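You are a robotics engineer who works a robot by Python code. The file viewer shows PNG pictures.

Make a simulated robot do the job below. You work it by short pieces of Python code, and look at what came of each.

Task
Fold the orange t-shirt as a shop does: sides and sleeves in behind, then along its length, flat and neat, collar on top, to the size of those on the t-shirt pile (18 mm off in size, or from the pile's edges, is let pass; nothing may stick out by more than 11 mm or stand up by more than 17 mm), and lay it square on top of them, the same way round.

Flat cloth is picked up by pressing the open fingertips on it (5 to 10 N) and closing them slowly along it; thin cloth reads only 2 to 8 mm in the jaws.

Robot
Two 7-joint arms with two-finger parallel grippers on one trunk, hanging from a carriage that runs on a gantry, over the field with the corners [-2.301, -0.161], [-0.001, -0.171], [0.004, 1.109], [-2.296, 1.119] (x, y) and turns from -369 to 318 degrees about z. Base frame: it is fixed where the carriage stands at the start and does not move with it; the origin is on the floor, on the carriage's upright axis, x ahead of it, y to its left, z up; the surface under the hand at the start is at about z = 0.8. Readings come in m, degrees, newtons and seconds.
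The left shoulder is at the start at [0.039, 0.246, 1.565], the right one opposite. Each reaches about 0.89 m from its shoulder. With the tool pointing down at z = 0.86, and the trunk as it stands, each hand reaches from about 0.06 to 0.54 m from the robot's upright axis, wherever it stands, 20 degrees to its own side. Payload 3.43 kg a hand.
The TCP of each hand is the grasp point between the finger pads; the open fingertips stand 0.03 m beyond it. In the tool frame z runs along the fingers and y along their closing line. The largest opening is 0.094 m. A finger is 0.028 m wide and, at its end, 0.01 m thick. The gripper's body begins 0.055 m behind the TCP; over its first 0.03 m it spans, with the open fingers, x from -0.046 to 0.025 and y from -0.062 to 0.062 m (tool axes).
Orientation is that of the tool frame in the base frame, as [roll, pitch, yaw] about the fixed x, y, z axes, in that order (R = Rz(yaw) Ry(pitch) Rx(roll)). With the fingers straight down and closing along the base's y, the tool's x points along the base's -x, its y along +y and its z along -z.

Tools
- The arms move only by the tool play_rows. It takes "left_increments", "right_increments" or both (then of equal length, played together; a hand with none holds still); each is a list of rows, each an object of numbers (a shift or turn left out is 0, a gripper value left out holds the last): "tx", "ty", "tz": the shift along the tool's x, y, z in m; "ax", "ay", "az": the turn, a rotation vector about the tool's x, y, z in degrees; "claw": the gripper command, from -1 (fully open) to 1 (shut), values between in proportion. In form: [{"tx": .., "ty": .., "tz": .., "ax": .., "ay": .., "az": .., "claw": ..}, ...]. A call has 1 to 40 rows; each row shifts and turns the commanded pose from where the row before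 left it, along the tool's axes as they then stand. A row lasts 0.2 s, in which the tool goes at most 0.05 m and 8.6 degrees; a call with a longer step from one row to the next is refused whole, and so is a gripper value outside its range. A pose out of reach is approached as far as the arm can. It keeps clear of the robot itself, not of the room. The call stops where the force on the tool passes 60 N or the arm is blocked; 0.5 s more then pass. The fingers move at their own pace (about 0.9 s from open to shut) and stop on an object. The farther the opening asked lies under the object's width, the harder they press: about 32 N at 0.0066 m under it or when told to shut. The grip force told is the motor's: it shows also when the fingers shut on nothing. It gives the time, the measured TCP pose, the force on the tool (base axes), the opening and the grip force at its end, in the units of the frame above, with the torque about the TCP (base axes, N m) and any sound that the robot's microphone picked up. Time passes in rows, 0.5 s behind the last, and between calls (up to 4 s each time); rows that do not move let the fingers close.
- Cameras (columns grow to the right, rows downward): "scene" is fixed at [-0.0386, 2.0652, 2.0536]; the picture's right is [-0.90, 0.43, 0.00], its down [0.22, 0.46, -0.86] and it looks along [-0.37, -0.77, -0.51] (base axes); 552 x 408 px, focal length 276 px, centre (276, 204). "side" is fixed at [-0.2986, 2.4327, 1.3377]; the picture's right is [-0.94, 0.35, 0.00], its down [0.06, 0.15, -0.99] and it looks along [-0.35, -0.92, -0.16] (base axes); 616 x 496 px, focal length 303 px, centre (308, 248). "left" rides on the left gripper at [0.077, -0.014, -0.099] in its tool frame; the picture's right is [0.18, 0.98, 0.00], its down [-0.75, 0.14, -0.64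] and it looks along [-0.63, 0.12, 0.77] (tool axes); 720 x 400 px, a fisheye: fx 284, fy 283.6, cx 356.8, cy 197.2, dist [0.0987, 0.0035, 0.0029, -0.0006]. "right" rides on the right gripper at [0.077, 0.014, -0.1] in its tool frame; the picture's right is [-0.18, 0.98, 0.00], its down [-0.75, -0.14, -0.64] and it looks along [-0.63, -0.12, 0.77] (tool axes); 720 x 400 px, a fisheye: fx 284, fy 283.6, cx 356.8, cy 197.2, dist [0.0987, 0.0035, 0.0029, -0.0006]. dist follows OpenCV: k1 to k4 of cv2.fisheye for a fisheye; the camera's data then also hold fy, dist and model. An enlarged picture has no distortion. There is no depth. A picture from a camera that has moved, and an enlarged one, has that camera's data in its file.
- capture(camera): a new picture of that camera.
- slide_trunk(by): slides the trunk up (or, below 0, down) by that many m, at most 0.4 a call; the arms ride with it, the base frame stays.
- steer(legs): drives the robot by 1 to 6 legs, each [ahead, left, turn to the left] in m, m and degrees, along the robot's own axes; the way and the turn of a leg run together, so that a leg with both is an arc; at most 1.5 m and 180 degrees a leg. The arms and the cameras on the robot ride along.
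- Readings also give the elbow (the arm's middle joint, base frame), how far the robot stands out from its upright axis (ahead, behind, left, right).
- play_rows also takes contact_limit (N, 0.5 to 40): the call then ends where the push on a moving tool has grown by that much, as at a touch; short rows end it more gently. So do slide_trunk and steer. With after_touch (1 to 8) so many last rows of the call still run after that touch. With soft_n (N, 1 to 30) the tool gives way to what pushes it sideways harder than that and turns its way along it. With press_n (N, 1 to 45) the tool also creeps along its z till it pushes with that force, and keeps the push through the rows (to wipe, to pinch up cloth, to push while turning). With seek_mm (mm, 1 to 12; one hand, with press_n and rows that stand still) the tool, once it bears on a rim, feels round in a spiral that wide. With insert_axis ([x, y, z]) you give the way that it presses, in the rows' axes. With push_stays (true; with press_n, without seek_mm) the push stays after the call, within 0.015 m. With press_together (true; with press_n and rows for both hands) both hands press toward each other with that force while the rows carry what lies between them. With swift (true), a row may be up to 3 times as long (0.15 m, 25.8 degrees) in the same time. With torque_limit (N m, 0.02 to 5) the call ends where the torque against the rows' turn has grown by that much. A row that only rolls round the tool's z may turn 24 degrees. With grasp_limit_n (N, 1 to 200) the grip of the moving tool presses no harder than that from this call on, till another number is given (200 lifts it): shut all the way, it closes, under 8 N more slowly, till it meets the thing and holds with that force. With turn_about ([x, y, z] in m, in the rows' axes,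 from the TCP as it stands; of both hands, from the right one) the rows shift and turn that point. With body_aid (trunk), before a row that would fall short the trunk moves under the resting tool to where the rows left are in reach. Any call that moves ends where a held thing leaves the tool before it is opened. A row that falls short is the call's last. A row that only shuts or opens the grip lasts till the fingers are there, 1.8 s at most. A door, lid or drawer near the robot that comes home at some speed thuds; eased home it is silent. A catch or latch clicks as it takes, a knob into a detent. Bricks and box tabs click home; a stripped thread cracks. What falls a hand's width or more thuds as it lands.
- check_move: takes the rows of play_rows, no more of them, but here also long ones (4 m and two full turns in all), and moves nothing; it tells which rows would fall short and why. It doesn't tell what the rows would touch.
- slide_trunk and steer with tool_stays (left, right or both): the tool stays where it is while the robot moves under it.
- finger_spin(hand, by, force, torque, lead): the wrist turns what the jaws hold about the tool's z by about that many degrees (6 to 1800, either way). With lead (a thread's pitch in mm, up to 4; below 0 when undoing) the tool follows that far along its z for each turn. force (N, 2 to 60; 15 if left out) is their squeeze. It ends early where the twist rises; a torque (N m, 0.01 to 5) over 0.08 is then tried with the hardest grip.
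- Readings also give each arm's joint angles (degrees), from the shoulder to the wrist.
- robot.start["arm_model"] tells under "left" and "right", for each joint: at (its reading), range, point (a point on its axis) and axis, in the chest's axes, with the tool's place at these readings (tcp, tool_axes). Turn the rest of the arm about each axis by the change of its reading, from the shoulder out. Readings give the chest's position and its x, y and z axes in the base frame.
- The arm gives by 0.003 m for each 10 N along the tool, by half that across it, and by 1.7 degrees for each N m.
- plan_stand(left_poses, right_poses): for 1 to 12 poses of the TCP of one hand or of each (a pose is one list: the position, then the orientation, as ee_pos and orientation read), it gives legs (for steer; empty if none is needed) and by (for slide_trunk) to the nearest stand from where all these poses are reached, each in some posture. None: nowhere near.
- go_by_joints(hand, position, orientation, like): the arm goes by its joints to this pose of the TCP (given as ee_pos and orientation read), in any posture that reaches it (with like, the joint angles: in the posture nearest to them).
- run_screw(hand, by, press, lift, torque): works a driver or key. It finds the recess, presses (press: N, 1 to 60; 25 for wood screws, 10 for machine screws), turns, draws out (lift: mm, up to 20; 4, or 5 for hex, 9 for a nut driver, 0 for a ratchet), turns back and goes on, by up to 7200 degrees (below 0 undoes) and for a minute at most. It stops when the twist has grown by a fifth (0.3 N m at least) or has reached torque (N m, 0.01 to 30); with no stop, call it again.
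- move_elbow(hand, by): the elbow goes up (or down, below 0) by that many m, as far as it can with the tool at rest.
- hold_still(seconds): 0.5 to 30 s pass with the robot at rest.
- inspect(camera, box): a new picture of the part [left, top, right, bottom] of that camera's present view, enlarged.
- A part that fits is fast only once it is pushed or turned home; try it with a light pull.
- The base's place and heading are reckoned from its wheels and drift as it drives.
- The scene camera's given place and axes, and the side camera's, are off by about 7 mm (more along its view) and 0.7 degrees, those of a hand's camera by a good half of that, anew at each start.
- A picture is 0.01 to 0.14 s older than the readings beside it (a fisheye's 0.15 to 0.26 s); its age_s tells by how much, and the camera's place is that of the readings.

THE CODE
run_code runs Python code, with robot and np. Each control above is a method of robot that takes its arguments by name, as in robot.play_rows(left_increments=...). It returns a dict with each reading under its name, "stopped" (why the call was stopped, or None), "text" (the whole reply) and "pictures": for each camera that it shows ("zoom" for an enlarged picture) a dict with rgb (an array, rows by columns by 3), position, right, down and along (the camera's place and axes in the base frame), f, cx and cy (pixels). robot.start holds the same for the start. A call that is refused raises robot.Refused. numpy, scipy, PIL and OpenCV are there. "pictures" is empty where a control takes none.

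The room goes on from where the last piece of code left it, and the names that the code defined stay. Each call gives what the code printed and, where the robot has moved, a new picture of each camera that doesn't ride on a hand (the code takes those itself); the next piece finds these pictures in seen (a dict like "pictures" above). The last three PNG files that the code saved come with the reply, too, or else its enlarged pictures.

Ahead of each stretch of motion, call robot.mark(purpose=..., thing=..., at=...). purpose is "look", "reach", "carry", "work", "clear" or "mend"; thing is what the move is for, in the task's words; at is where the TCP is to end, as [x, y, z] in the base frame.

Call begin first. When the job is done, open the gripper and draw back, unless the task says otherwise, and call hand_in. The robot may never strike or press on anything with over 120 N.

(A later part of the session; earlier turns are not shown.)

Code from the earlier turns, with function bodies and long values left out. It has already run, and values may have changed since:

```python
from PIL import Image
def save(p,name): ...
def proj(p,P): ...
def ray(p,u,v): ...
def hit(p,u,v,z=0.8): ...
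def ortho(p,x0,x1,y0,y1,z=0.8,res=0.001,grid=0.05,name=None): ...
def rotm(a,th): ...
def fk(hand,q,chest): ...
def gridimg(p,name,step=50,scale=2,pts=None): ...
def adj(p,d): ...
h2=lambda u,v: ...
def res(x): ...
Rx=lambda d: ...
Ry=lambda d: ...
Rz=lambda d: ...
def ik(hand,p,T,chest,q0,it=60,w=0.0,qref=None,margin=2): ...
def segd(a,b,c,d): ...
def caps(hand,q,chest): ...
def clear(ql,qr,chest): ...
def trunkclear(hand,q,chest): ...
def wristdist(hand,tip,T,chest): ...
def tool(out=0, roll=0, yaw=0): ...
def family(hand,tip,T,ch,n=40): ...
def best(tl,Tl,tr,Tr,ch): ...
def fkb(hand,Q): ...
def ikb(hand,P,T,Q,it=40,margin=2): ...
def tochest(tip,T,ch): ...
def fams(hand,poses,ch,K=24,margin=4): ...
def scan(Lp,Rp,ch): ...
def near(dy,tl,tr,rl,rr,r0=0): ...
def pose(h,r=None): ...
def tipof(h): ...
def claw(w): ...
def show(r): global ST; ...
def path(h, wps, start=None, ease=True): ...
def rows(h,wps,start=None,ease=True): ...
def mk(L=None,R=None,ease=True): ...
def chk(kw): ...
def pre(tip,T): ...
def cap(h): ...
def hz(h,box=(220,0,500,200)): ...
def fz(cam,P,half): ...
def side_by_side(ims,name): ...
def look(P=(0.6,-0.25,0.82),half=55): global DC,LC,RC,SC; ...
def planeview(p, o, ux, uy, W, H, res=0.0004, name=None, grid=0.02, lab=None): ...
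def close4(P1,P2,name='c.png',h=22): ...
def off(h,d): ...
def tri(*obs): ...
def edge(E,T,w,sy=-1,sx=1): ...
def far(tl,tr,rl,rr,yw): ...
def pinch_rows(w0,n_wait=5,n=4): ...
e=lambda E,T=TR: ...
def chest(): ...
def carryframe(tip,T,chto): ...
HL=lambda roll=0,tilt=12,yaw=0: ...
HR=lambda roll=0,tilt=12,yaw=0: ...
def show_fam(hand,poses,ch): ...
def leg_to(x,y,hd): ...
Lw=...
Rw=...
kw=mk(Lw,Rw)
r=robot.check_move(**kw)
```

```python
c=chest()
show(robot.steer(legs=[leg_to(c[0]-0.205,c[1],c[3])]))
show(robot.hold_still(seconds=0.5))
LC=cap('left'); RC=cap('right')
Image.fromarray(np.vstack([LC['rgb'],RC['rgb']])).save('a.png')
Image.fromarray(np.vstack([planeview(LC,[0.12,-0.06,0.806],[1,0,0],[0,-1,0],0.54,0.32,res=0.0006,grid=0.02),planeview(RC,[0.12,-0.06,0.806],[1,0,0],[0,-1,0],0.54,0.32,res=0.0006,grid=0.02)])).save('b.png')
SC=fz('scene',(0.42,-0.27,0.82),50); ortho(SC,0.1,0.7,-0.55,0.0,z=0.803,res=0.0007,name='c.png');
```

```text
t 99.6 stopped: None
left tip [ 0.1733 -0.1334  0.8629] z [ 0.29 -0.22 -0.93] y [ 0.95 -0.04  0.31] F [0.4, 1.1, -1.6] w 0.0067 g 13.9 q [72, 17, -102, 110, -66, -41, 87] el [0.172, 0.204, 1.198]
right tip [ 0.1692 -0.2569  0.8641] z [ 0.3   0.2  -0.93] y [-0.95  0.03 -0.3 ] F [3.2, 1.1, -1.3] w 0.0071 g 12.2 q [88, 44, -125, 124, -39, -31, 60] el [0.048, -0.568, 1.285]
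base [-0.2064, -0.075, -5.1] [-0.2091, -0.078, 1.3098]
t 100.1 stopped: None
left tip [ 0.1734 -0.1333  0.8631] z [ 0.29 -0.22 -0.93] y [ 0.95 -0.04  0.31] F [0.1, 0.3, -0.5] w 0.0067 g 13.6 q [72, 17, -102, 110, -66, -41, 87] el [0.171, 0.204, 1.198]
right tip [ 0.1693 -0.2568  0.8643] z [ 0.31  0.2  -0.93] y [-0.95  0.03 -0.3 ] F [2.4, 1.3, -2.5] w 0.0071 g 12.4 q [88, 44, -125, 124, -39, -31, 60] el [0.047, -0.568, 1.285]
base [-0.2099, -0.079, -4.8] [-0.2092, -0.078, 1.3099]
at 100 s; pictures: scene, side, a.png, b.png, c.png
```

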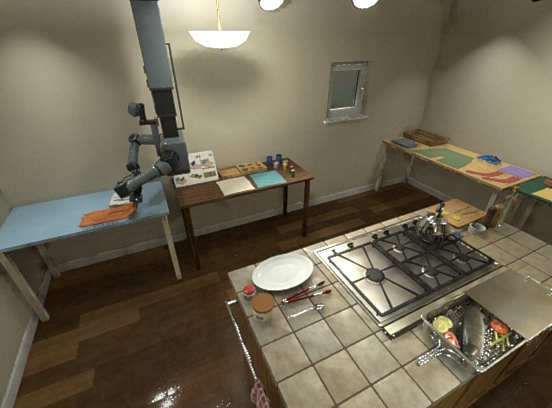

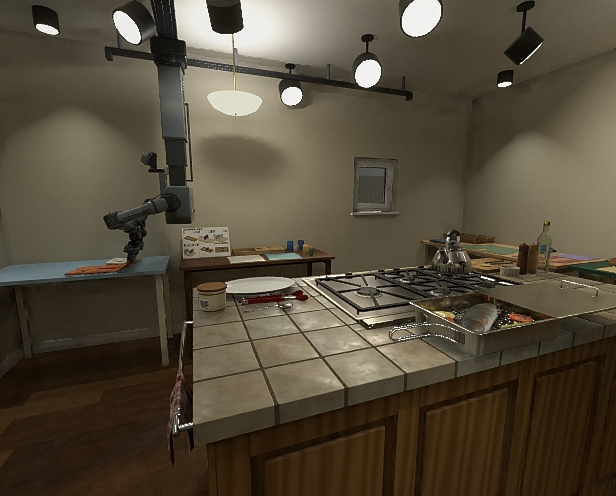

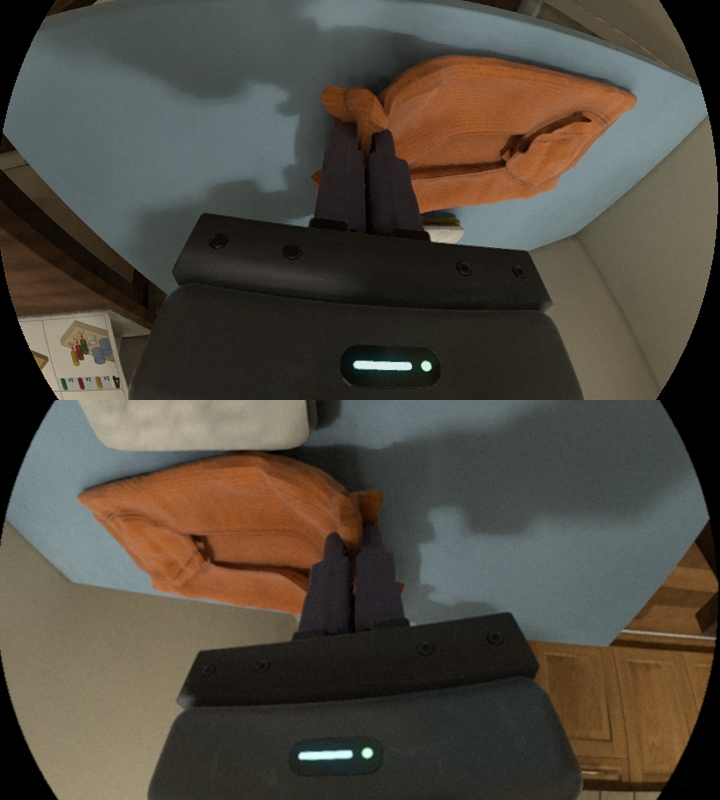

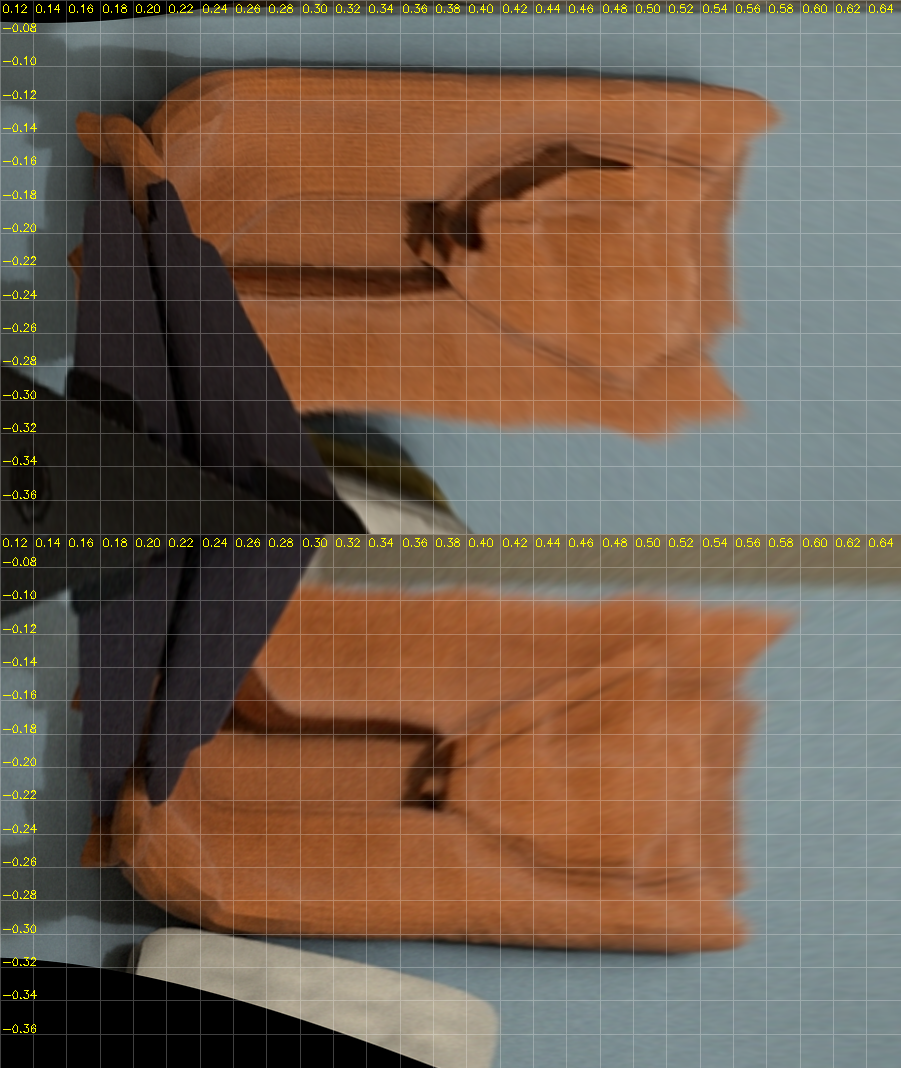

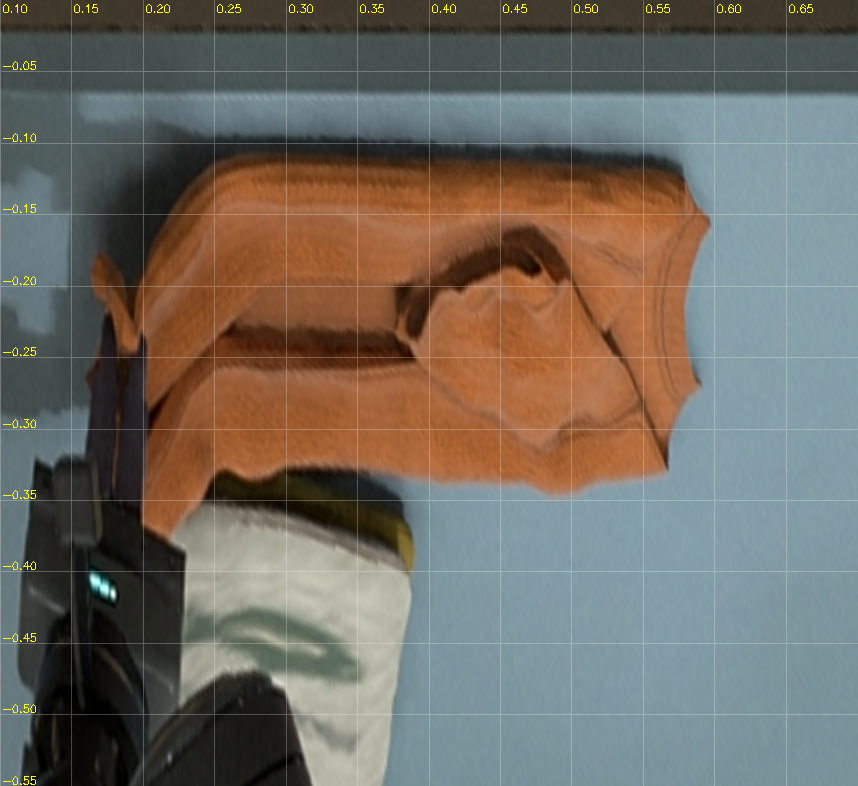

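```python
def pair(k,x,z,roll,w=None,yaw=-2.1,dy=0.0,tilt=12):
    y=-0.202-0.0366*(x-0.30)+dy
    return (k,[x+0.003,y+0.0612,z],HL(roll,tilt,yaw),w),(k,[x-0.003,y-0.0612,z],HR(roll,tilt,yaw),w)
def both(ws):
    return [w[0] for w in ws],[w[1] for w in ws]
kw=mk(*both([pair(5,0.197,0.925,18),pair(10,0.240,0.973,12)]))
r=robot.check_move(**kw); print(r['text'])
if 'every row' in r['text']:
    robot.mark(purpose='work',thing='orange t-shirt, fold hem up to the shoulders',at=[0.53,-0.21,0.88])
    show(robot.play_rows(**kw))
    c=chest()
    show(robot.steer(legs=[leg_to(c[0]+0.19,c[1]-0.007,c[3])]))
    kw=mk(*both([pair(6,0.475,0.925,-5),pair(13,0.505,0.872,-22),pair(15,0.505,0.872,-22)])); chk(kw)
    LC=cap('left'); RC=cap('right')
    Image.fromarray(np.vstack([LC['rgb'],RC['rgb']])).save('a.png')
    s=fz('scene',(0.45,-0.2,0.87),36); d=fz('side',(0.45,-0.2,0.87),40); side_by_side([s['rgb'],d['rgb']],'c.png')
    side_by_side([planeview(LC,[0.28,-0.06,0.804],[1,0,0],[0,-1,0],0.36,0.32,res=0.0006,grid=0.02),planeview(RC,[0.28,-0.06,0.804],[1,0,0],[0,-1,0],0.36,0.32,res=0.0006,grid=0.02)],'b.png')
```

```text
every row is in reach
t 102.6 stopped: None
left tip [ 0.2434 -0.1389  0.9731] z [ 0.19 -0.21 -0.96] y [ 0.98 -0.04  0.21] F [0.5, 0.6, -1.6] w 0.0067 g 13.3 q [88, 18, -97, 105, -70, -16, 87] el [0.19, 0.206, 1.297]
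right tip [ 0.2377 -0.2612  0.9734] z [ 0.21  0.2  -0.96] y [-0.98  0.04 -0.21] F [2.5, 2.8, -0.7] w 0.0071 g 12.7 q [102, 43, -116, 118, -55, -7, 67] el [0.054, -0.559, 1.355]
base [-0.2099, -0.079, -4.8] [-0.2091, -0.0781, 1.3137]
["left joints allow a turn about the tool's z of: [280.0, -90.0]", "right joints allow a turn about the tool's z of: [110.0, -250.0]"]
t 104.4 stopped: None
left tip [ 0.4364 -0.1487  0.973 ] z [ 0.19 -0.21 -0.96] y [ 0.98 -0.04  0.21] F [-0.6, 0.3, -0.6] w 0.0067 g 13.6 q [88, 18, -97, 105, -70, -16, 87] el [0.384, 0.197, 1.297]
right tip [ 0.43   -0.2711  0.9733] z [ 0.21  0.2  -0.96] y [-0.98  0.04 -0.21] F [1.2, 2.4, -0.4] w 0.0071 g 12.5 q [102, 43, -116, 118, -55, -7, 67] el [0.245, -0.569, 1.355]
base [-0.0138, -0.0872, -5.2] [-0.0158, -0.0862, 1.3137]
left_increments 15 max step 0.0152 3.72
right_increments 15 max step 0.0154 3.74
every row is in reach
at 105 s; pictures: scene, side, a.png, c.png, b.png
```

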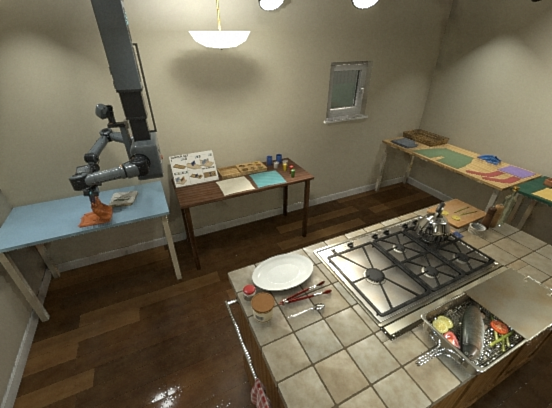

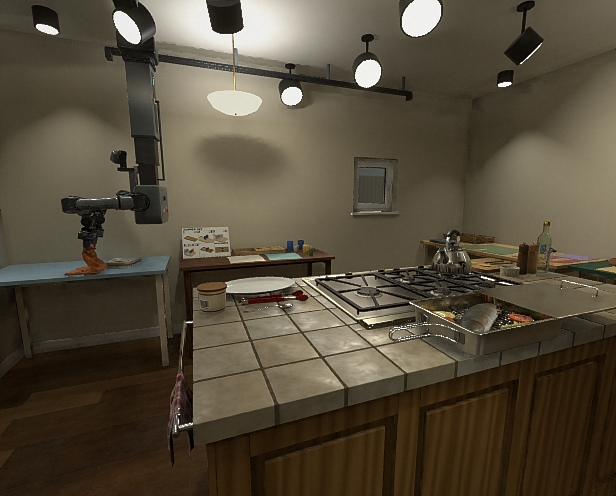

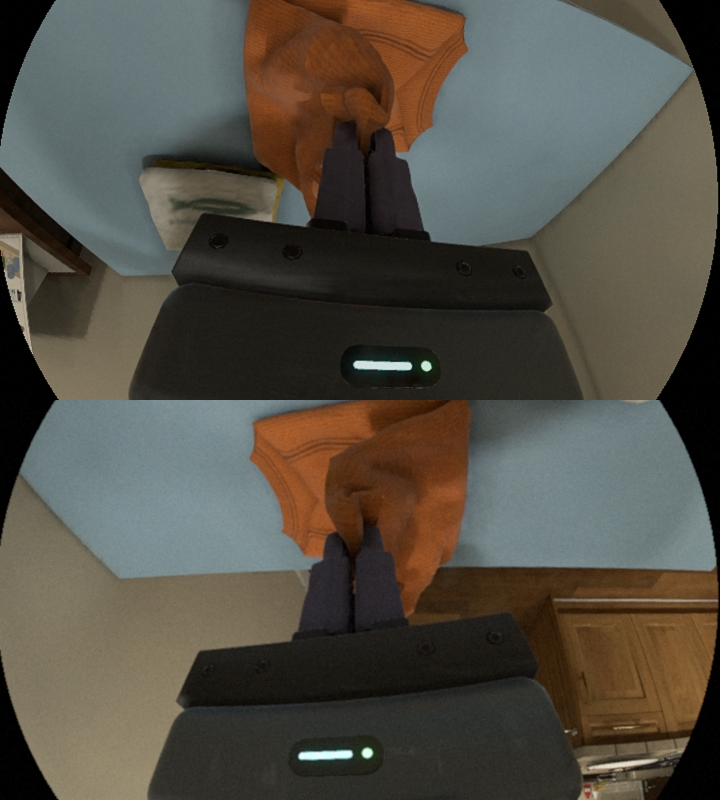

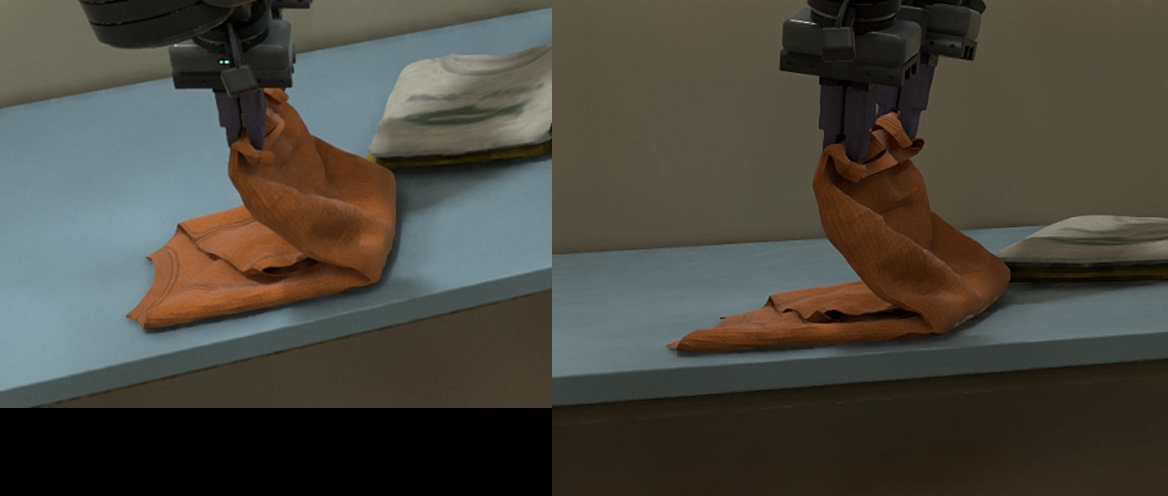

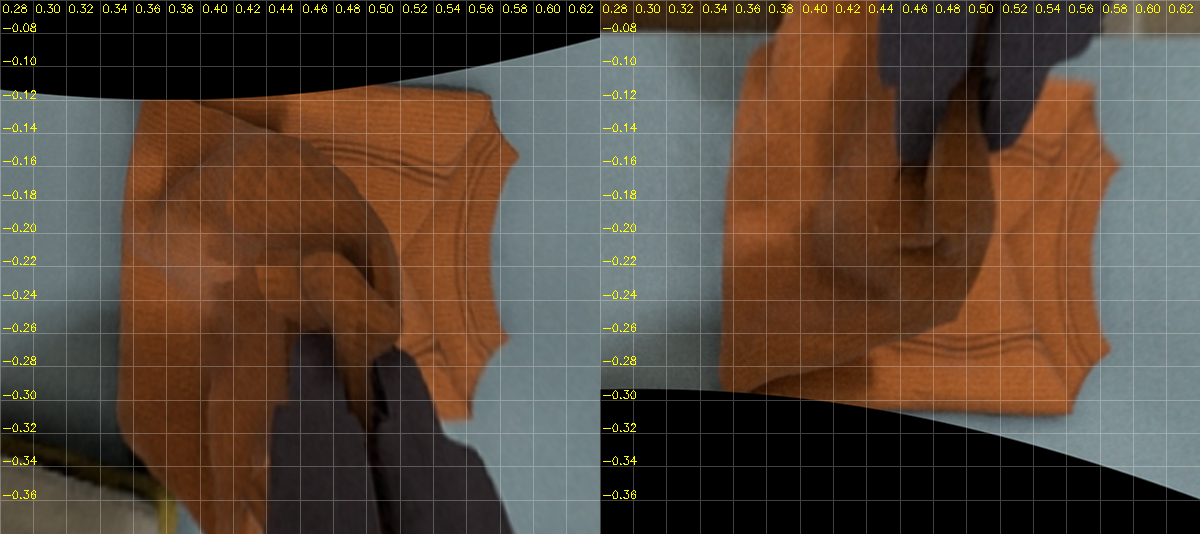

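```python
kw=mk(*both([pair(6,0.460,0.920,-5,yaw=-2.7),pair(12,0.488,0.875,-20,yaw=-2.7),pair(14,0.488,0.875,-20,yaw=-2.7)]))
r=robot.check_move(**kw); print(r['text'])
def look2(z=0.806):
    global LC,RC,s,d
    LC=cap('left'); RC=cap('right')
    Image.fromarray(np.vstack([LC['rgb'],RC['rgb']])).save('a.png')
    side_by_side([planeview(LC,[0.28,-0.06,z],[1,0,0],[0,-1,0],0.36,0.32,res=0.0006,grid=0.02),planeview(RC,[0.28,-0.06,z],[1,0,0],[0,-1,0],0.36,0.32,res=0.0006,grid=0.02)],'b.png')
    s=fz('scene',(0.46,-0.2,0.83),24); d=fz('side',(0.46,-0.2,0.83),24); side_by_side([s['rgb'],d['rgb']],'c.png')
if 'every row' in r['text']:
    show(robot.play_rows(**kw)); look2()
```

```text
every row is in reach
t 108.5 stopped: None
left tip [ 0.4903 -0.1475  0.8739] z [-0.34 -0.19 -0.92] y [ 0.94 -0.05 -0.34] F [-0.9, 0.2, -0.1] w 0.0067 g 13.2 q [81, -3, -111, 44, -71, 31, 54] el [0.372, 0.078, 1.25]
right tip [ 0.4856 -0.2699  0.8749] z [-0.32  0.22 -0.92] y [-0.94  0.04  0.34] F [-0.5, 1.6, -0.9] w 0.0069 g 12.0 q [88, 14, -123, 60, -64, 37, 47] el [0.328, -0.424, 1.286]
base [-0.0174, -0.0873, -5.5] [-0.0156, -0.0862, 1.3145]
["left joints allow a turn about the tool's z of: [260.0, -130.0]", "right joints allow a turn about the tool's z of: [140.0, -240.0]"]
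at 110 s; pictures: scene, side, a.png, b.png, c.png
```

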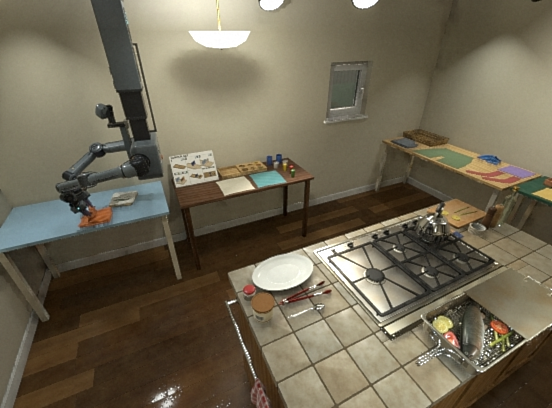

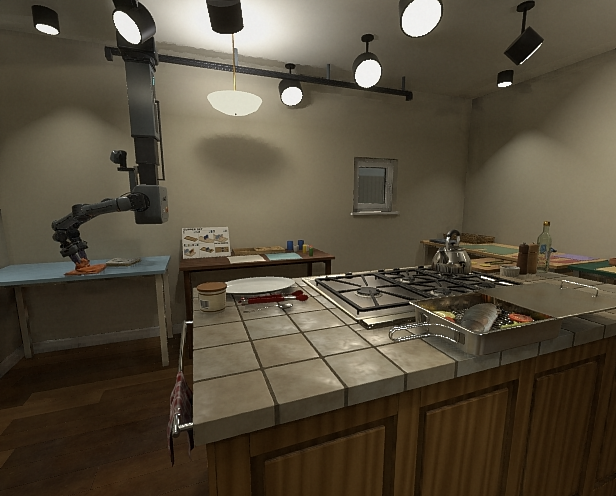

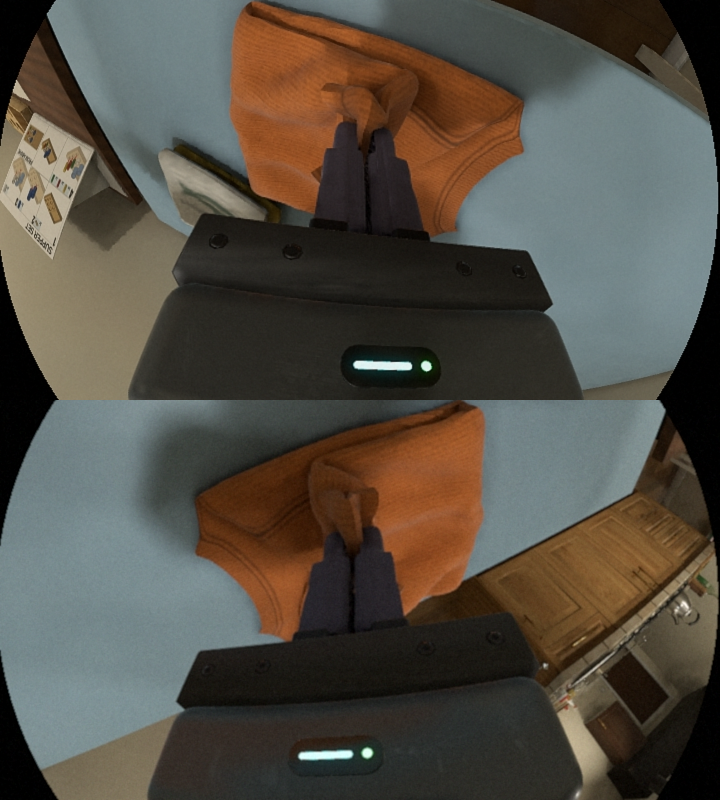

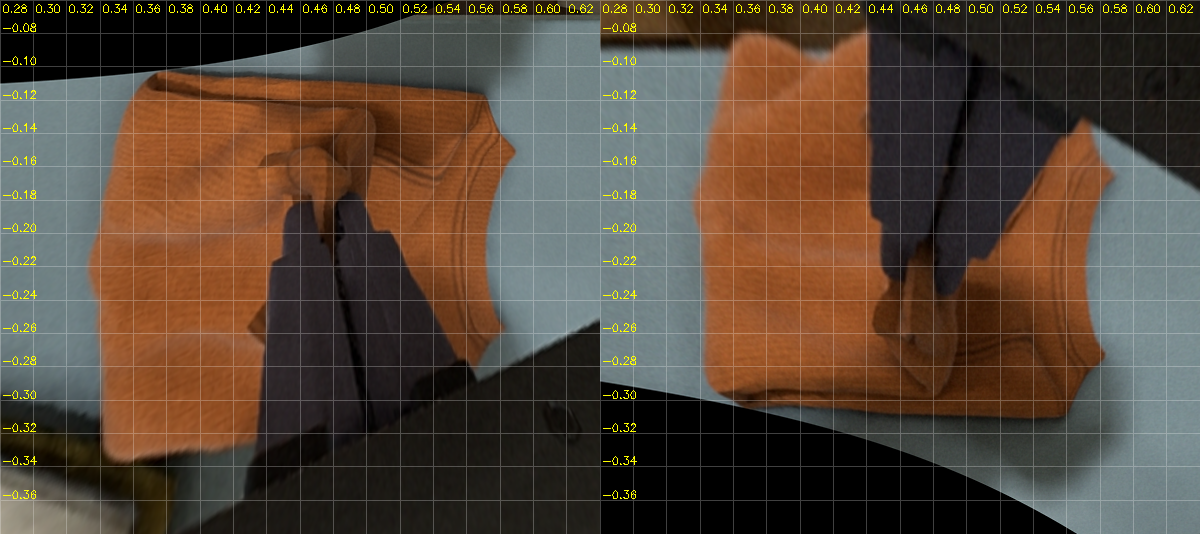

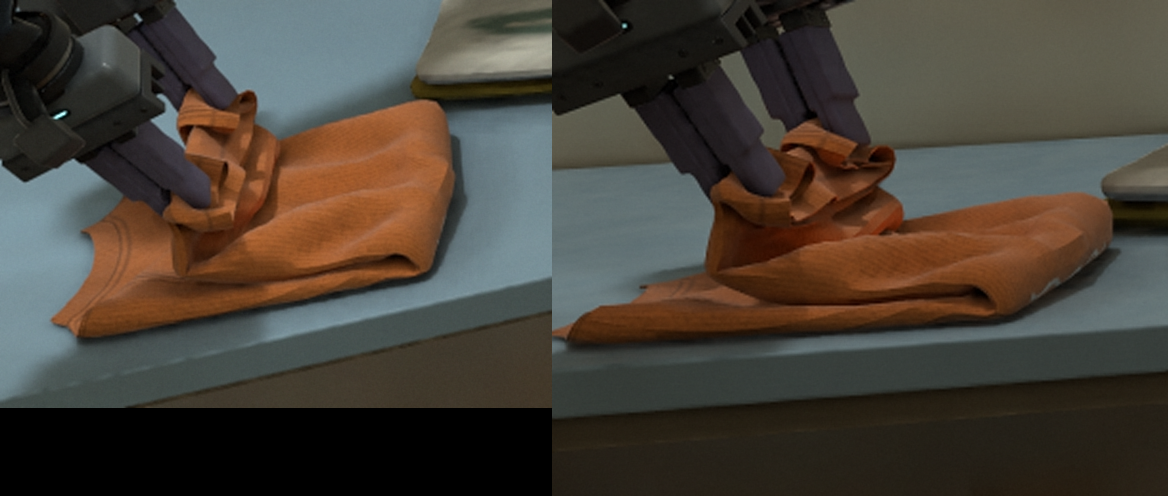

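```python
im1=planeview(d,[0.62,-0.106,0.90],[-1,0,0],[0,0,-1],0.32,0.11,res=0.0003,grid=0.01)
im2=planeview(s,[0.62,-0.106,0.90],[-1,0,0],[0,0,-1],0.32,0.11,res=0.0003,grid=0.01)
Image.fromarray(np.vstack([im1,im2])).save('a.png')
zl=hz('left',(215,0,545,250)); zr=hz('right',(180,0,500,250))
side_by_side([zl['rgb'],zr['rgb']],'b.png')
side_by_side([planeview(zl,[0.32,-0.08,0.82],[1,0,0],[0,-1,0],0.28,0.26,res=0.0005,grid=0.01),planeview(zr,[0.32,-0.08,0.82],[1,0,0],[0,-1,0],0.28,0.26,res=0.0005,grid=0.01)],'c.png')
print(zl['position'],zr['position'])
for ws in ([pair(6,0.44,0.935,-12,yaw=-2.7),pair(12,0.375,0.972,-6,yaw=-2.7),pair(17,0.335,0.972,-4,yaw=-2.7)],):
    print(robot.check_move(**mk(*both(ws)))['text'])
```

```text
[ 0.5194 -0.0471  0.9834] [ 0.5041 -0.3738  0.9843]
every row is in reach
at 110 s; pictures: scene, side, a.png, b.png, c.png
```

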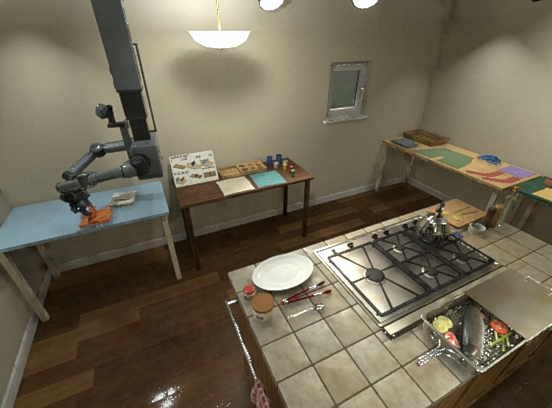

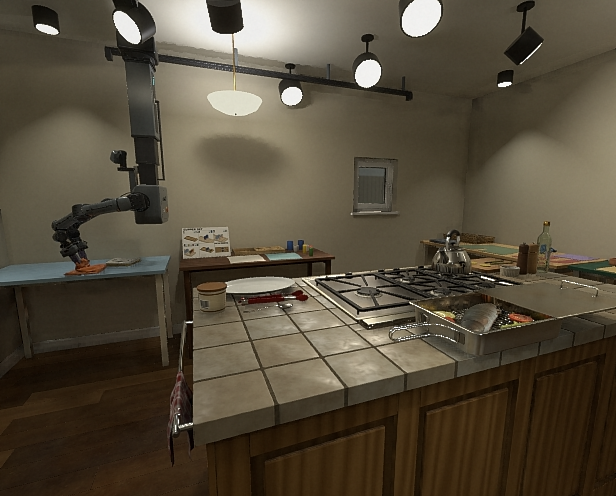

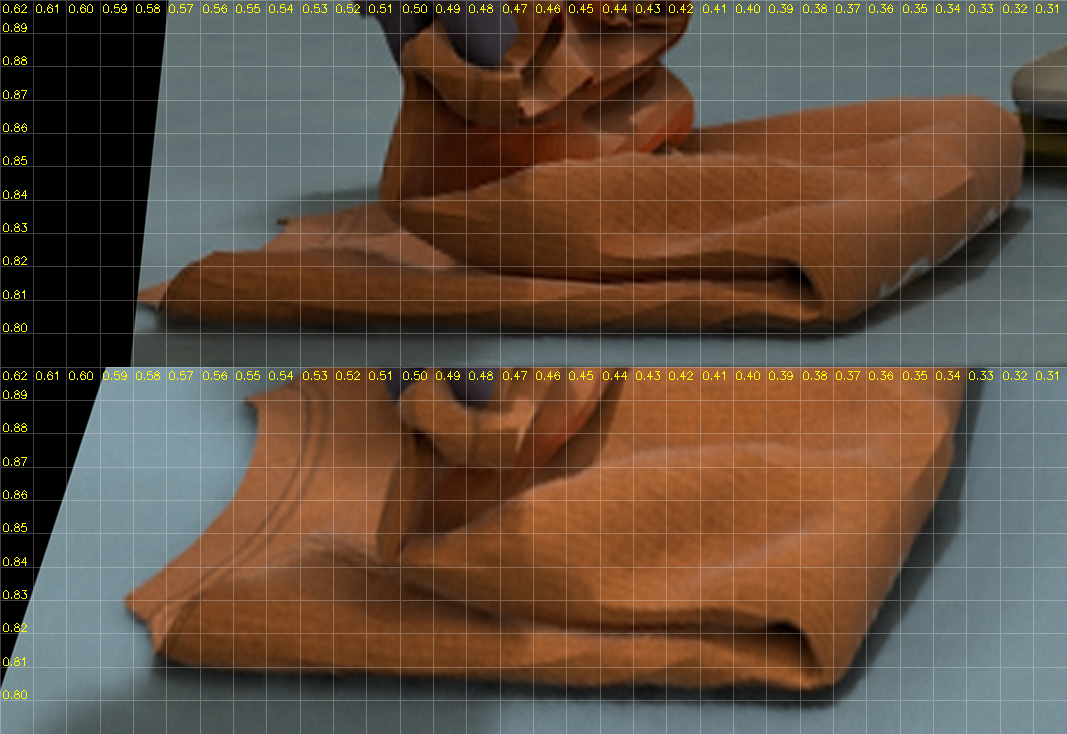

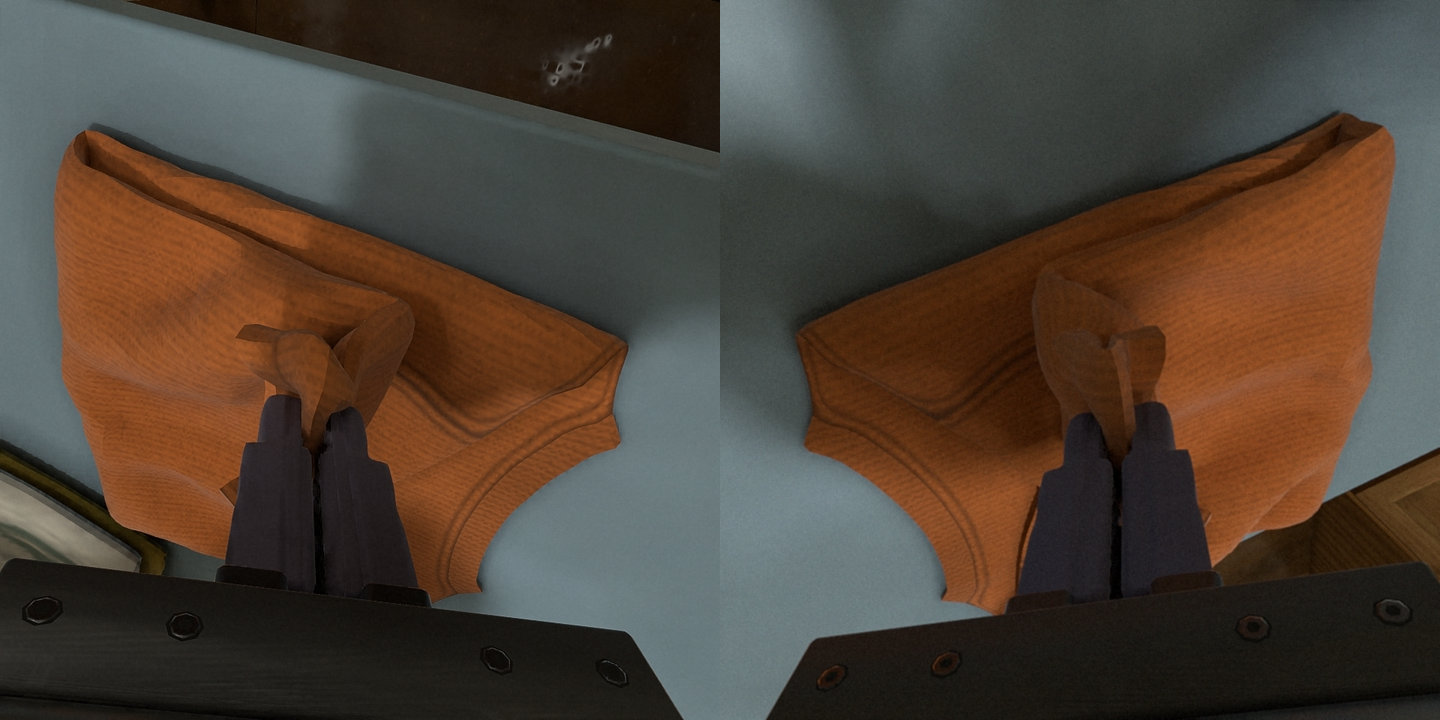

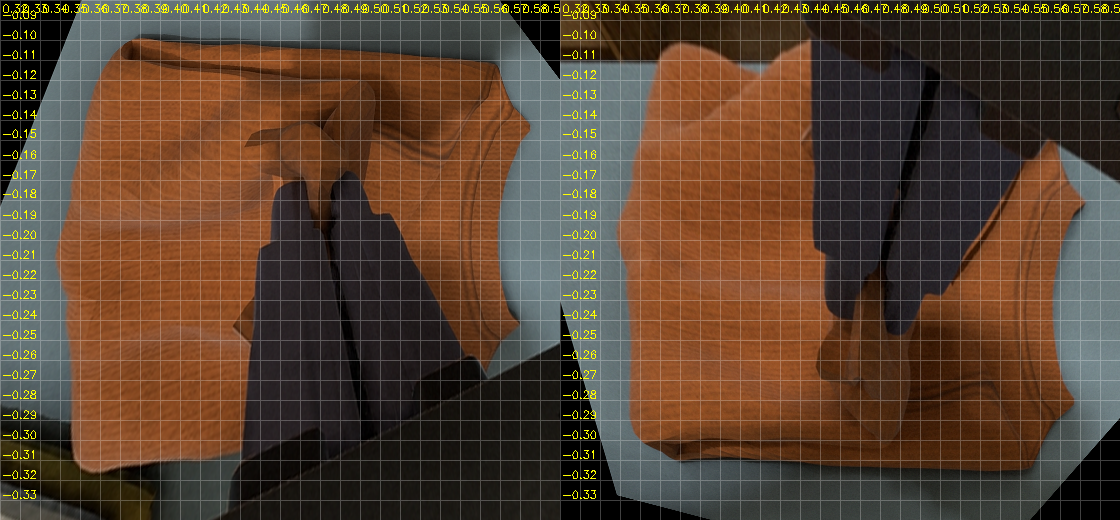

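```python
kw=mk(*both([pair(5,0.445,0.932,-12,yaw=-2.0),pair(10,0.385,0.963,-6,yaw=-1.5),pair(14,0.345,0.963,-4,yaw=-1.2),pair(16,0.345,0.963,-4,yaw=-1.2)]))
r=robot.check_move(**kw); print(r['text'])
def prof(name='a.png',top=0.99):
    global s,d
    s=fz('scene',(0.44,-0.18,0.87),28); d=fz('side',(0.44,-0.18,0.88),28)
    im1=planeview(d,[0.62,-0.106,top],[-1,0,0],[0,0,-1],0.36,top-0.79,res=0.00035,grid=0.02)
    im2=planeview(s,[0.62,-0.106,top],[-1,0,0],[0,0,-1],0.36,top-0.79,res=0.00035,grid=0.02)
    Image.fromarray(np.vstack([im1,im2])).save(name)
def tops(z=0.82,name='b.png',x0=0.26):
    global LC,RC
    LC=cap('left'); RC=cap('right')
    side_by_side([planeview(LC,[x0,-0.06,z],[1,0,0],[0,-1,0],0.36,0.30,res=0.0006,grid=0.02),planeview(RC,[x0,-0.06,z],[1,0,0],[0,-1,0],0.36,0.30,res=0.0006,grid=0.02)],name)
if 'every row' in r['text']:
    robot.mark(purpose='mend',thing='orange t-shirt, move the length fold to the pile\'s size',at=[0.5,-0.21,0.89])
    show(robot.play_rows(**kw)); prof(); tops()
```

```text
every row is in reach
t 113.8 stopped: None
left tip [ 0.3483 -0.1426  0.9635] z [-0.07 -0.21 -0.98] y [ 1.   -0.02 -0.07] F [-0.8, -0.7, 0.6] w 0.0067 g 13.8 q [88, 18, -98, 111, -70, -3, 96] el [0.384, 0.2, 1.295]
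right tip [ 0.3418 -0.264   0.9628] z [-0.07  0.21 -0.98] y [-1.    0.02  0.07] F [2.1, 3.7, -0.5] w 0.0069 g 11.7 q [99, 44, -113, 122, -62, 4, 73] el [0.244, -0.571, 1.343]
base [-0.0174, -0.0873, -5.5] [-0.0155, -0.0861, 1.3143]
["left joints allow a turn about the tool's z of: [290.0, -80.0]", "right joints allow a turn about the tool's z of: [100.0, -250.0]"]
at 114 s; pictures: scene, side, a.png, b.png
```

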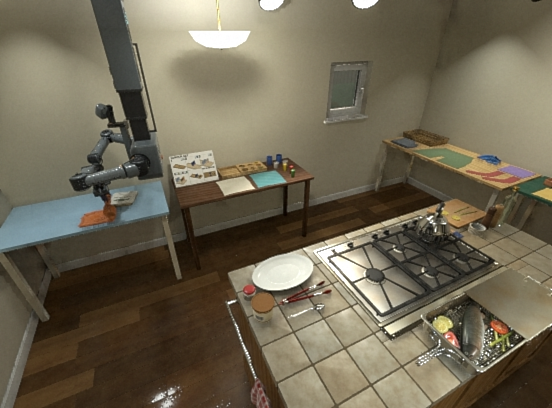

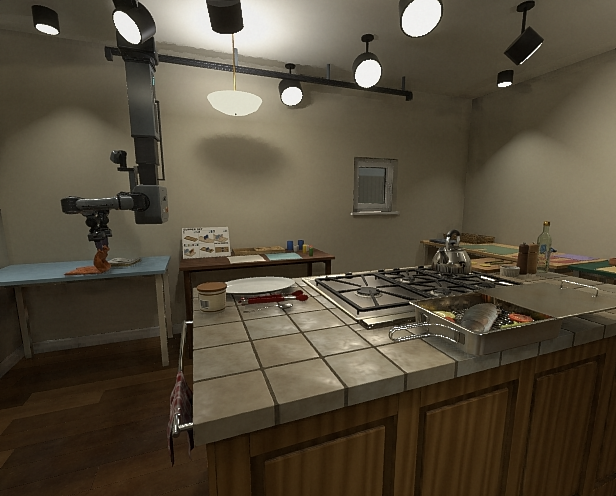

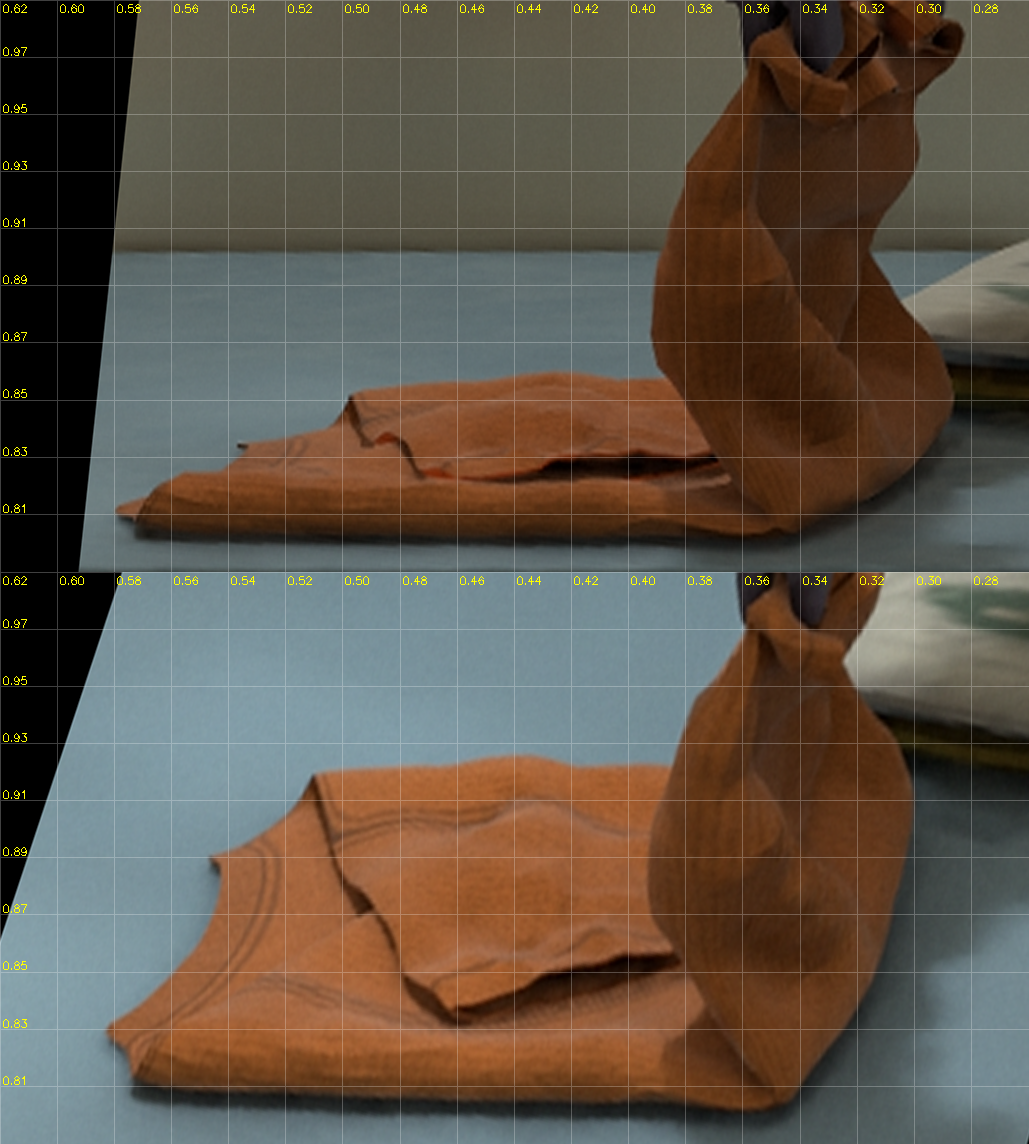

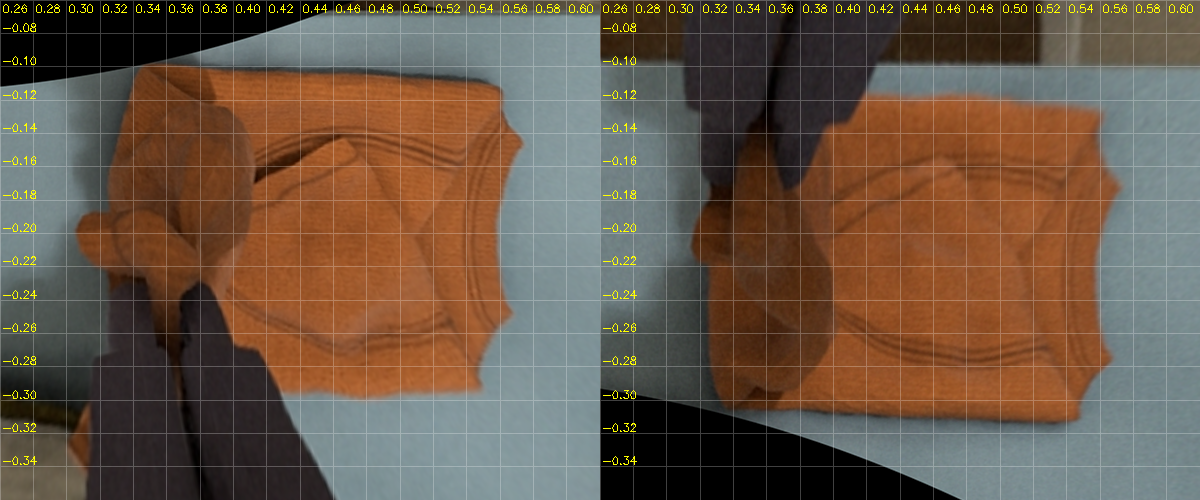

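```python
def pair(k,x,z,roll,w=None,yaw=-2.7,dy=0.0,tilt=12,dx=0.0012):
    y=-0.202-0.0366*(x-0.30)+dy
    return (k,[x+dx,y+0.0612,z],HL(roll,tilt,yaw),w),(k,[x-dx,y-0.0612,z],HR(roll,tilt,yaw),w)
kw=mk(*both([pair(6,0.405,0.960,-8),pair(12,0.448,0.918,-17),pair(14,0.448,0.918,-17)]))
r=robot.check_move(**kw); print(r['text'])
if 'every row' in r['text']:
    show(robot.play_rows(**kw)); prof(top=0.95); tops()
```

```text
every row is in reach
t 117.1 stopped: None
left tip [ 0.4492 -0.146   0.9181] z [-0.3  -0.2  -0.93] y [ 0.95 -0.04 -0.29] F [-0.2, -0.3, -0.5] w 0.0067 g 13.0 q [85, 9, -104, 72, -70, 20, 69] el [0.385, 0.146, 1.278]
right tip [ 0.4473 -0.2696  0.9185] z [-0.27  0.23 -0.93] y [-0.96  0.04  0.29] F [-0.2, 2.4, -1.0] w 0.0069 g 11.5 q [93, 26, -118, 82, -64, 28, 56] el [0.306, -0.485, 1.321]
base [-0.0174, -0.0873, -5.5] [-0.0154, -0.0862, 1.3169]
["left joints allow a turn about the tool's z of: [270.0, -110.0]", "right joints allow a turn about the tool's z of: [120.0, -240.0]"]
at 117 s; pictures: scene, side, a.png, b.png
```

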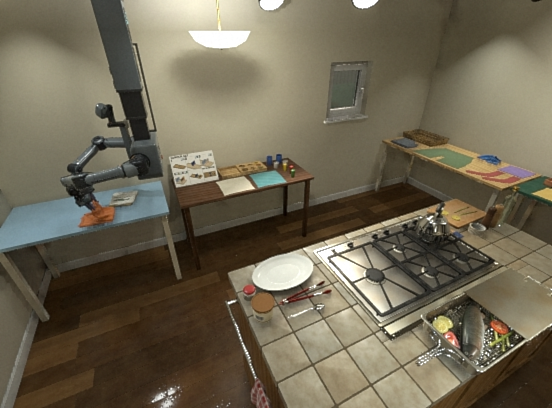

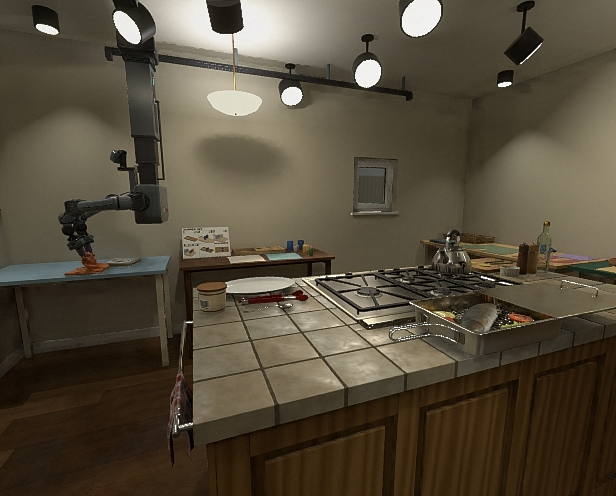

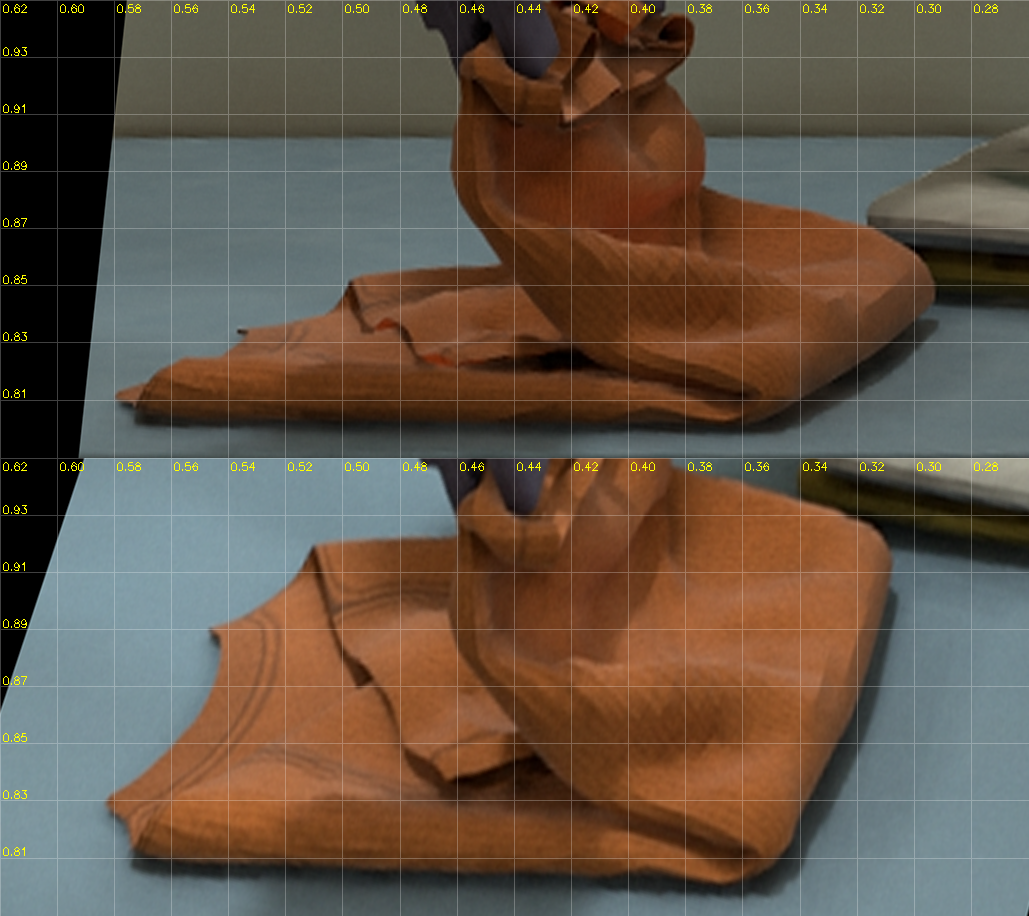

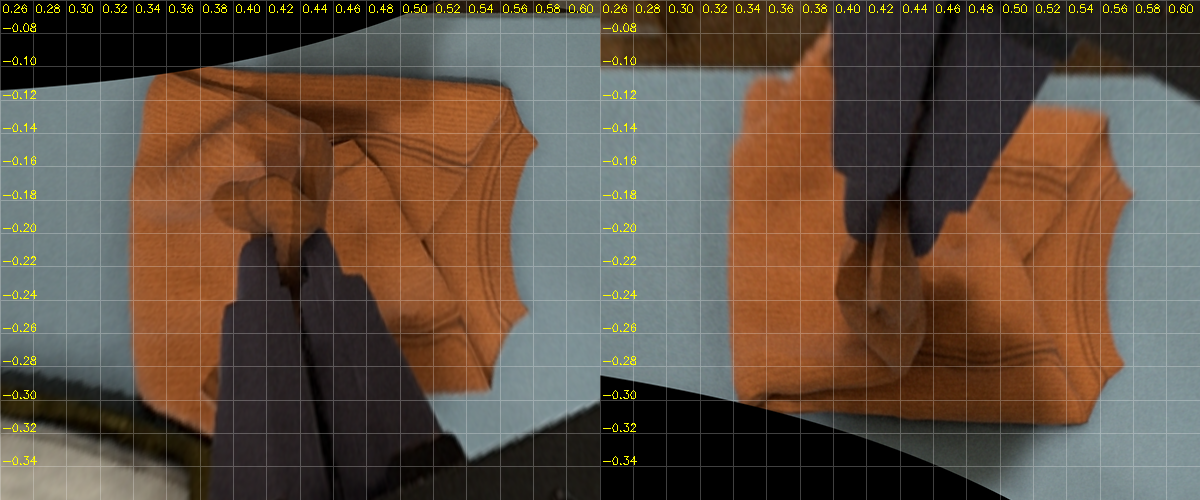

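```python
for roll in (-32,-28,-24,-20):
    kw=mk(*both([pair(5,0.482,0.884,(roll-17)/2),pair(10,0.507,0.856,roll),pair(12,0.507,0.856,roll)]))
    r=robot.check_move(**kw); print(roll,r['text'][:200])
    if 'every row' in r['text']: break
if 'every row' in r['text']:
    robot.mark(purpose='work',thing='orange t-shirt, lay hem on the shoulders',at=[0.52,-0.21,0.882])
    show(robot.play_rows(**kw)); prof(top=0.91); tops()
    zl=hz('left',(215,0,545,250)); zr=hz('right',(180,0,500,250)); side_by_side([zl['rgb'],zr['rgb']],'c.png')
```

```text
-32 left hand would fall short: row 8, 9, 10 (row 8: joint 3 at its end (1 is at the shoulder); short by 0.004 m and 1.0 degrees; another posture of the arm reaches the last pose; with body_aid the robot 
-28 left hand would fall short: row 10 (row 10: joint 3 at its end (1 is at the shoulder); short by 0.004 m and 0.0 degrees; another posture of the arm reaches the last pose; with body_aid the robot looks
-24 every row is in reach
t 120.4 stopped: None
left tip [ 0.508  -0.1487  0.8559] z [-0.4  -0.19 -0.9 ] y [ 0.91 -0.04 -0.4 ] F [-0.4, 0.3, -0.4] w 0.0067 g 13.4 q [80, -15, -139, 26, -58, 60, 59] el [0.348, 0.019, 1.233]
right tip [ 0.5041 -0.2706  0.8556] z [-0.39  0.22 -0.89] y [-0.91  0.04  0.41] F [-1.4, 1.7, -2.4] w 0.0069 g 12.1 q [84, 2, -136, 38, -64, 55, 41] el [0.336, -0.356, 1.254]
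base [-0.0174, -0.0873, -5.5] [-0.0156, -0.0862, 1.3139]
["left joints allow a turn about the tool's z of: [250.0, -120.0]", "right joints allow a turn about the tool's z of: [150.0, -230.0]"]
at 122 s; pictures: scene, side, a.png, b.png, c.png
```

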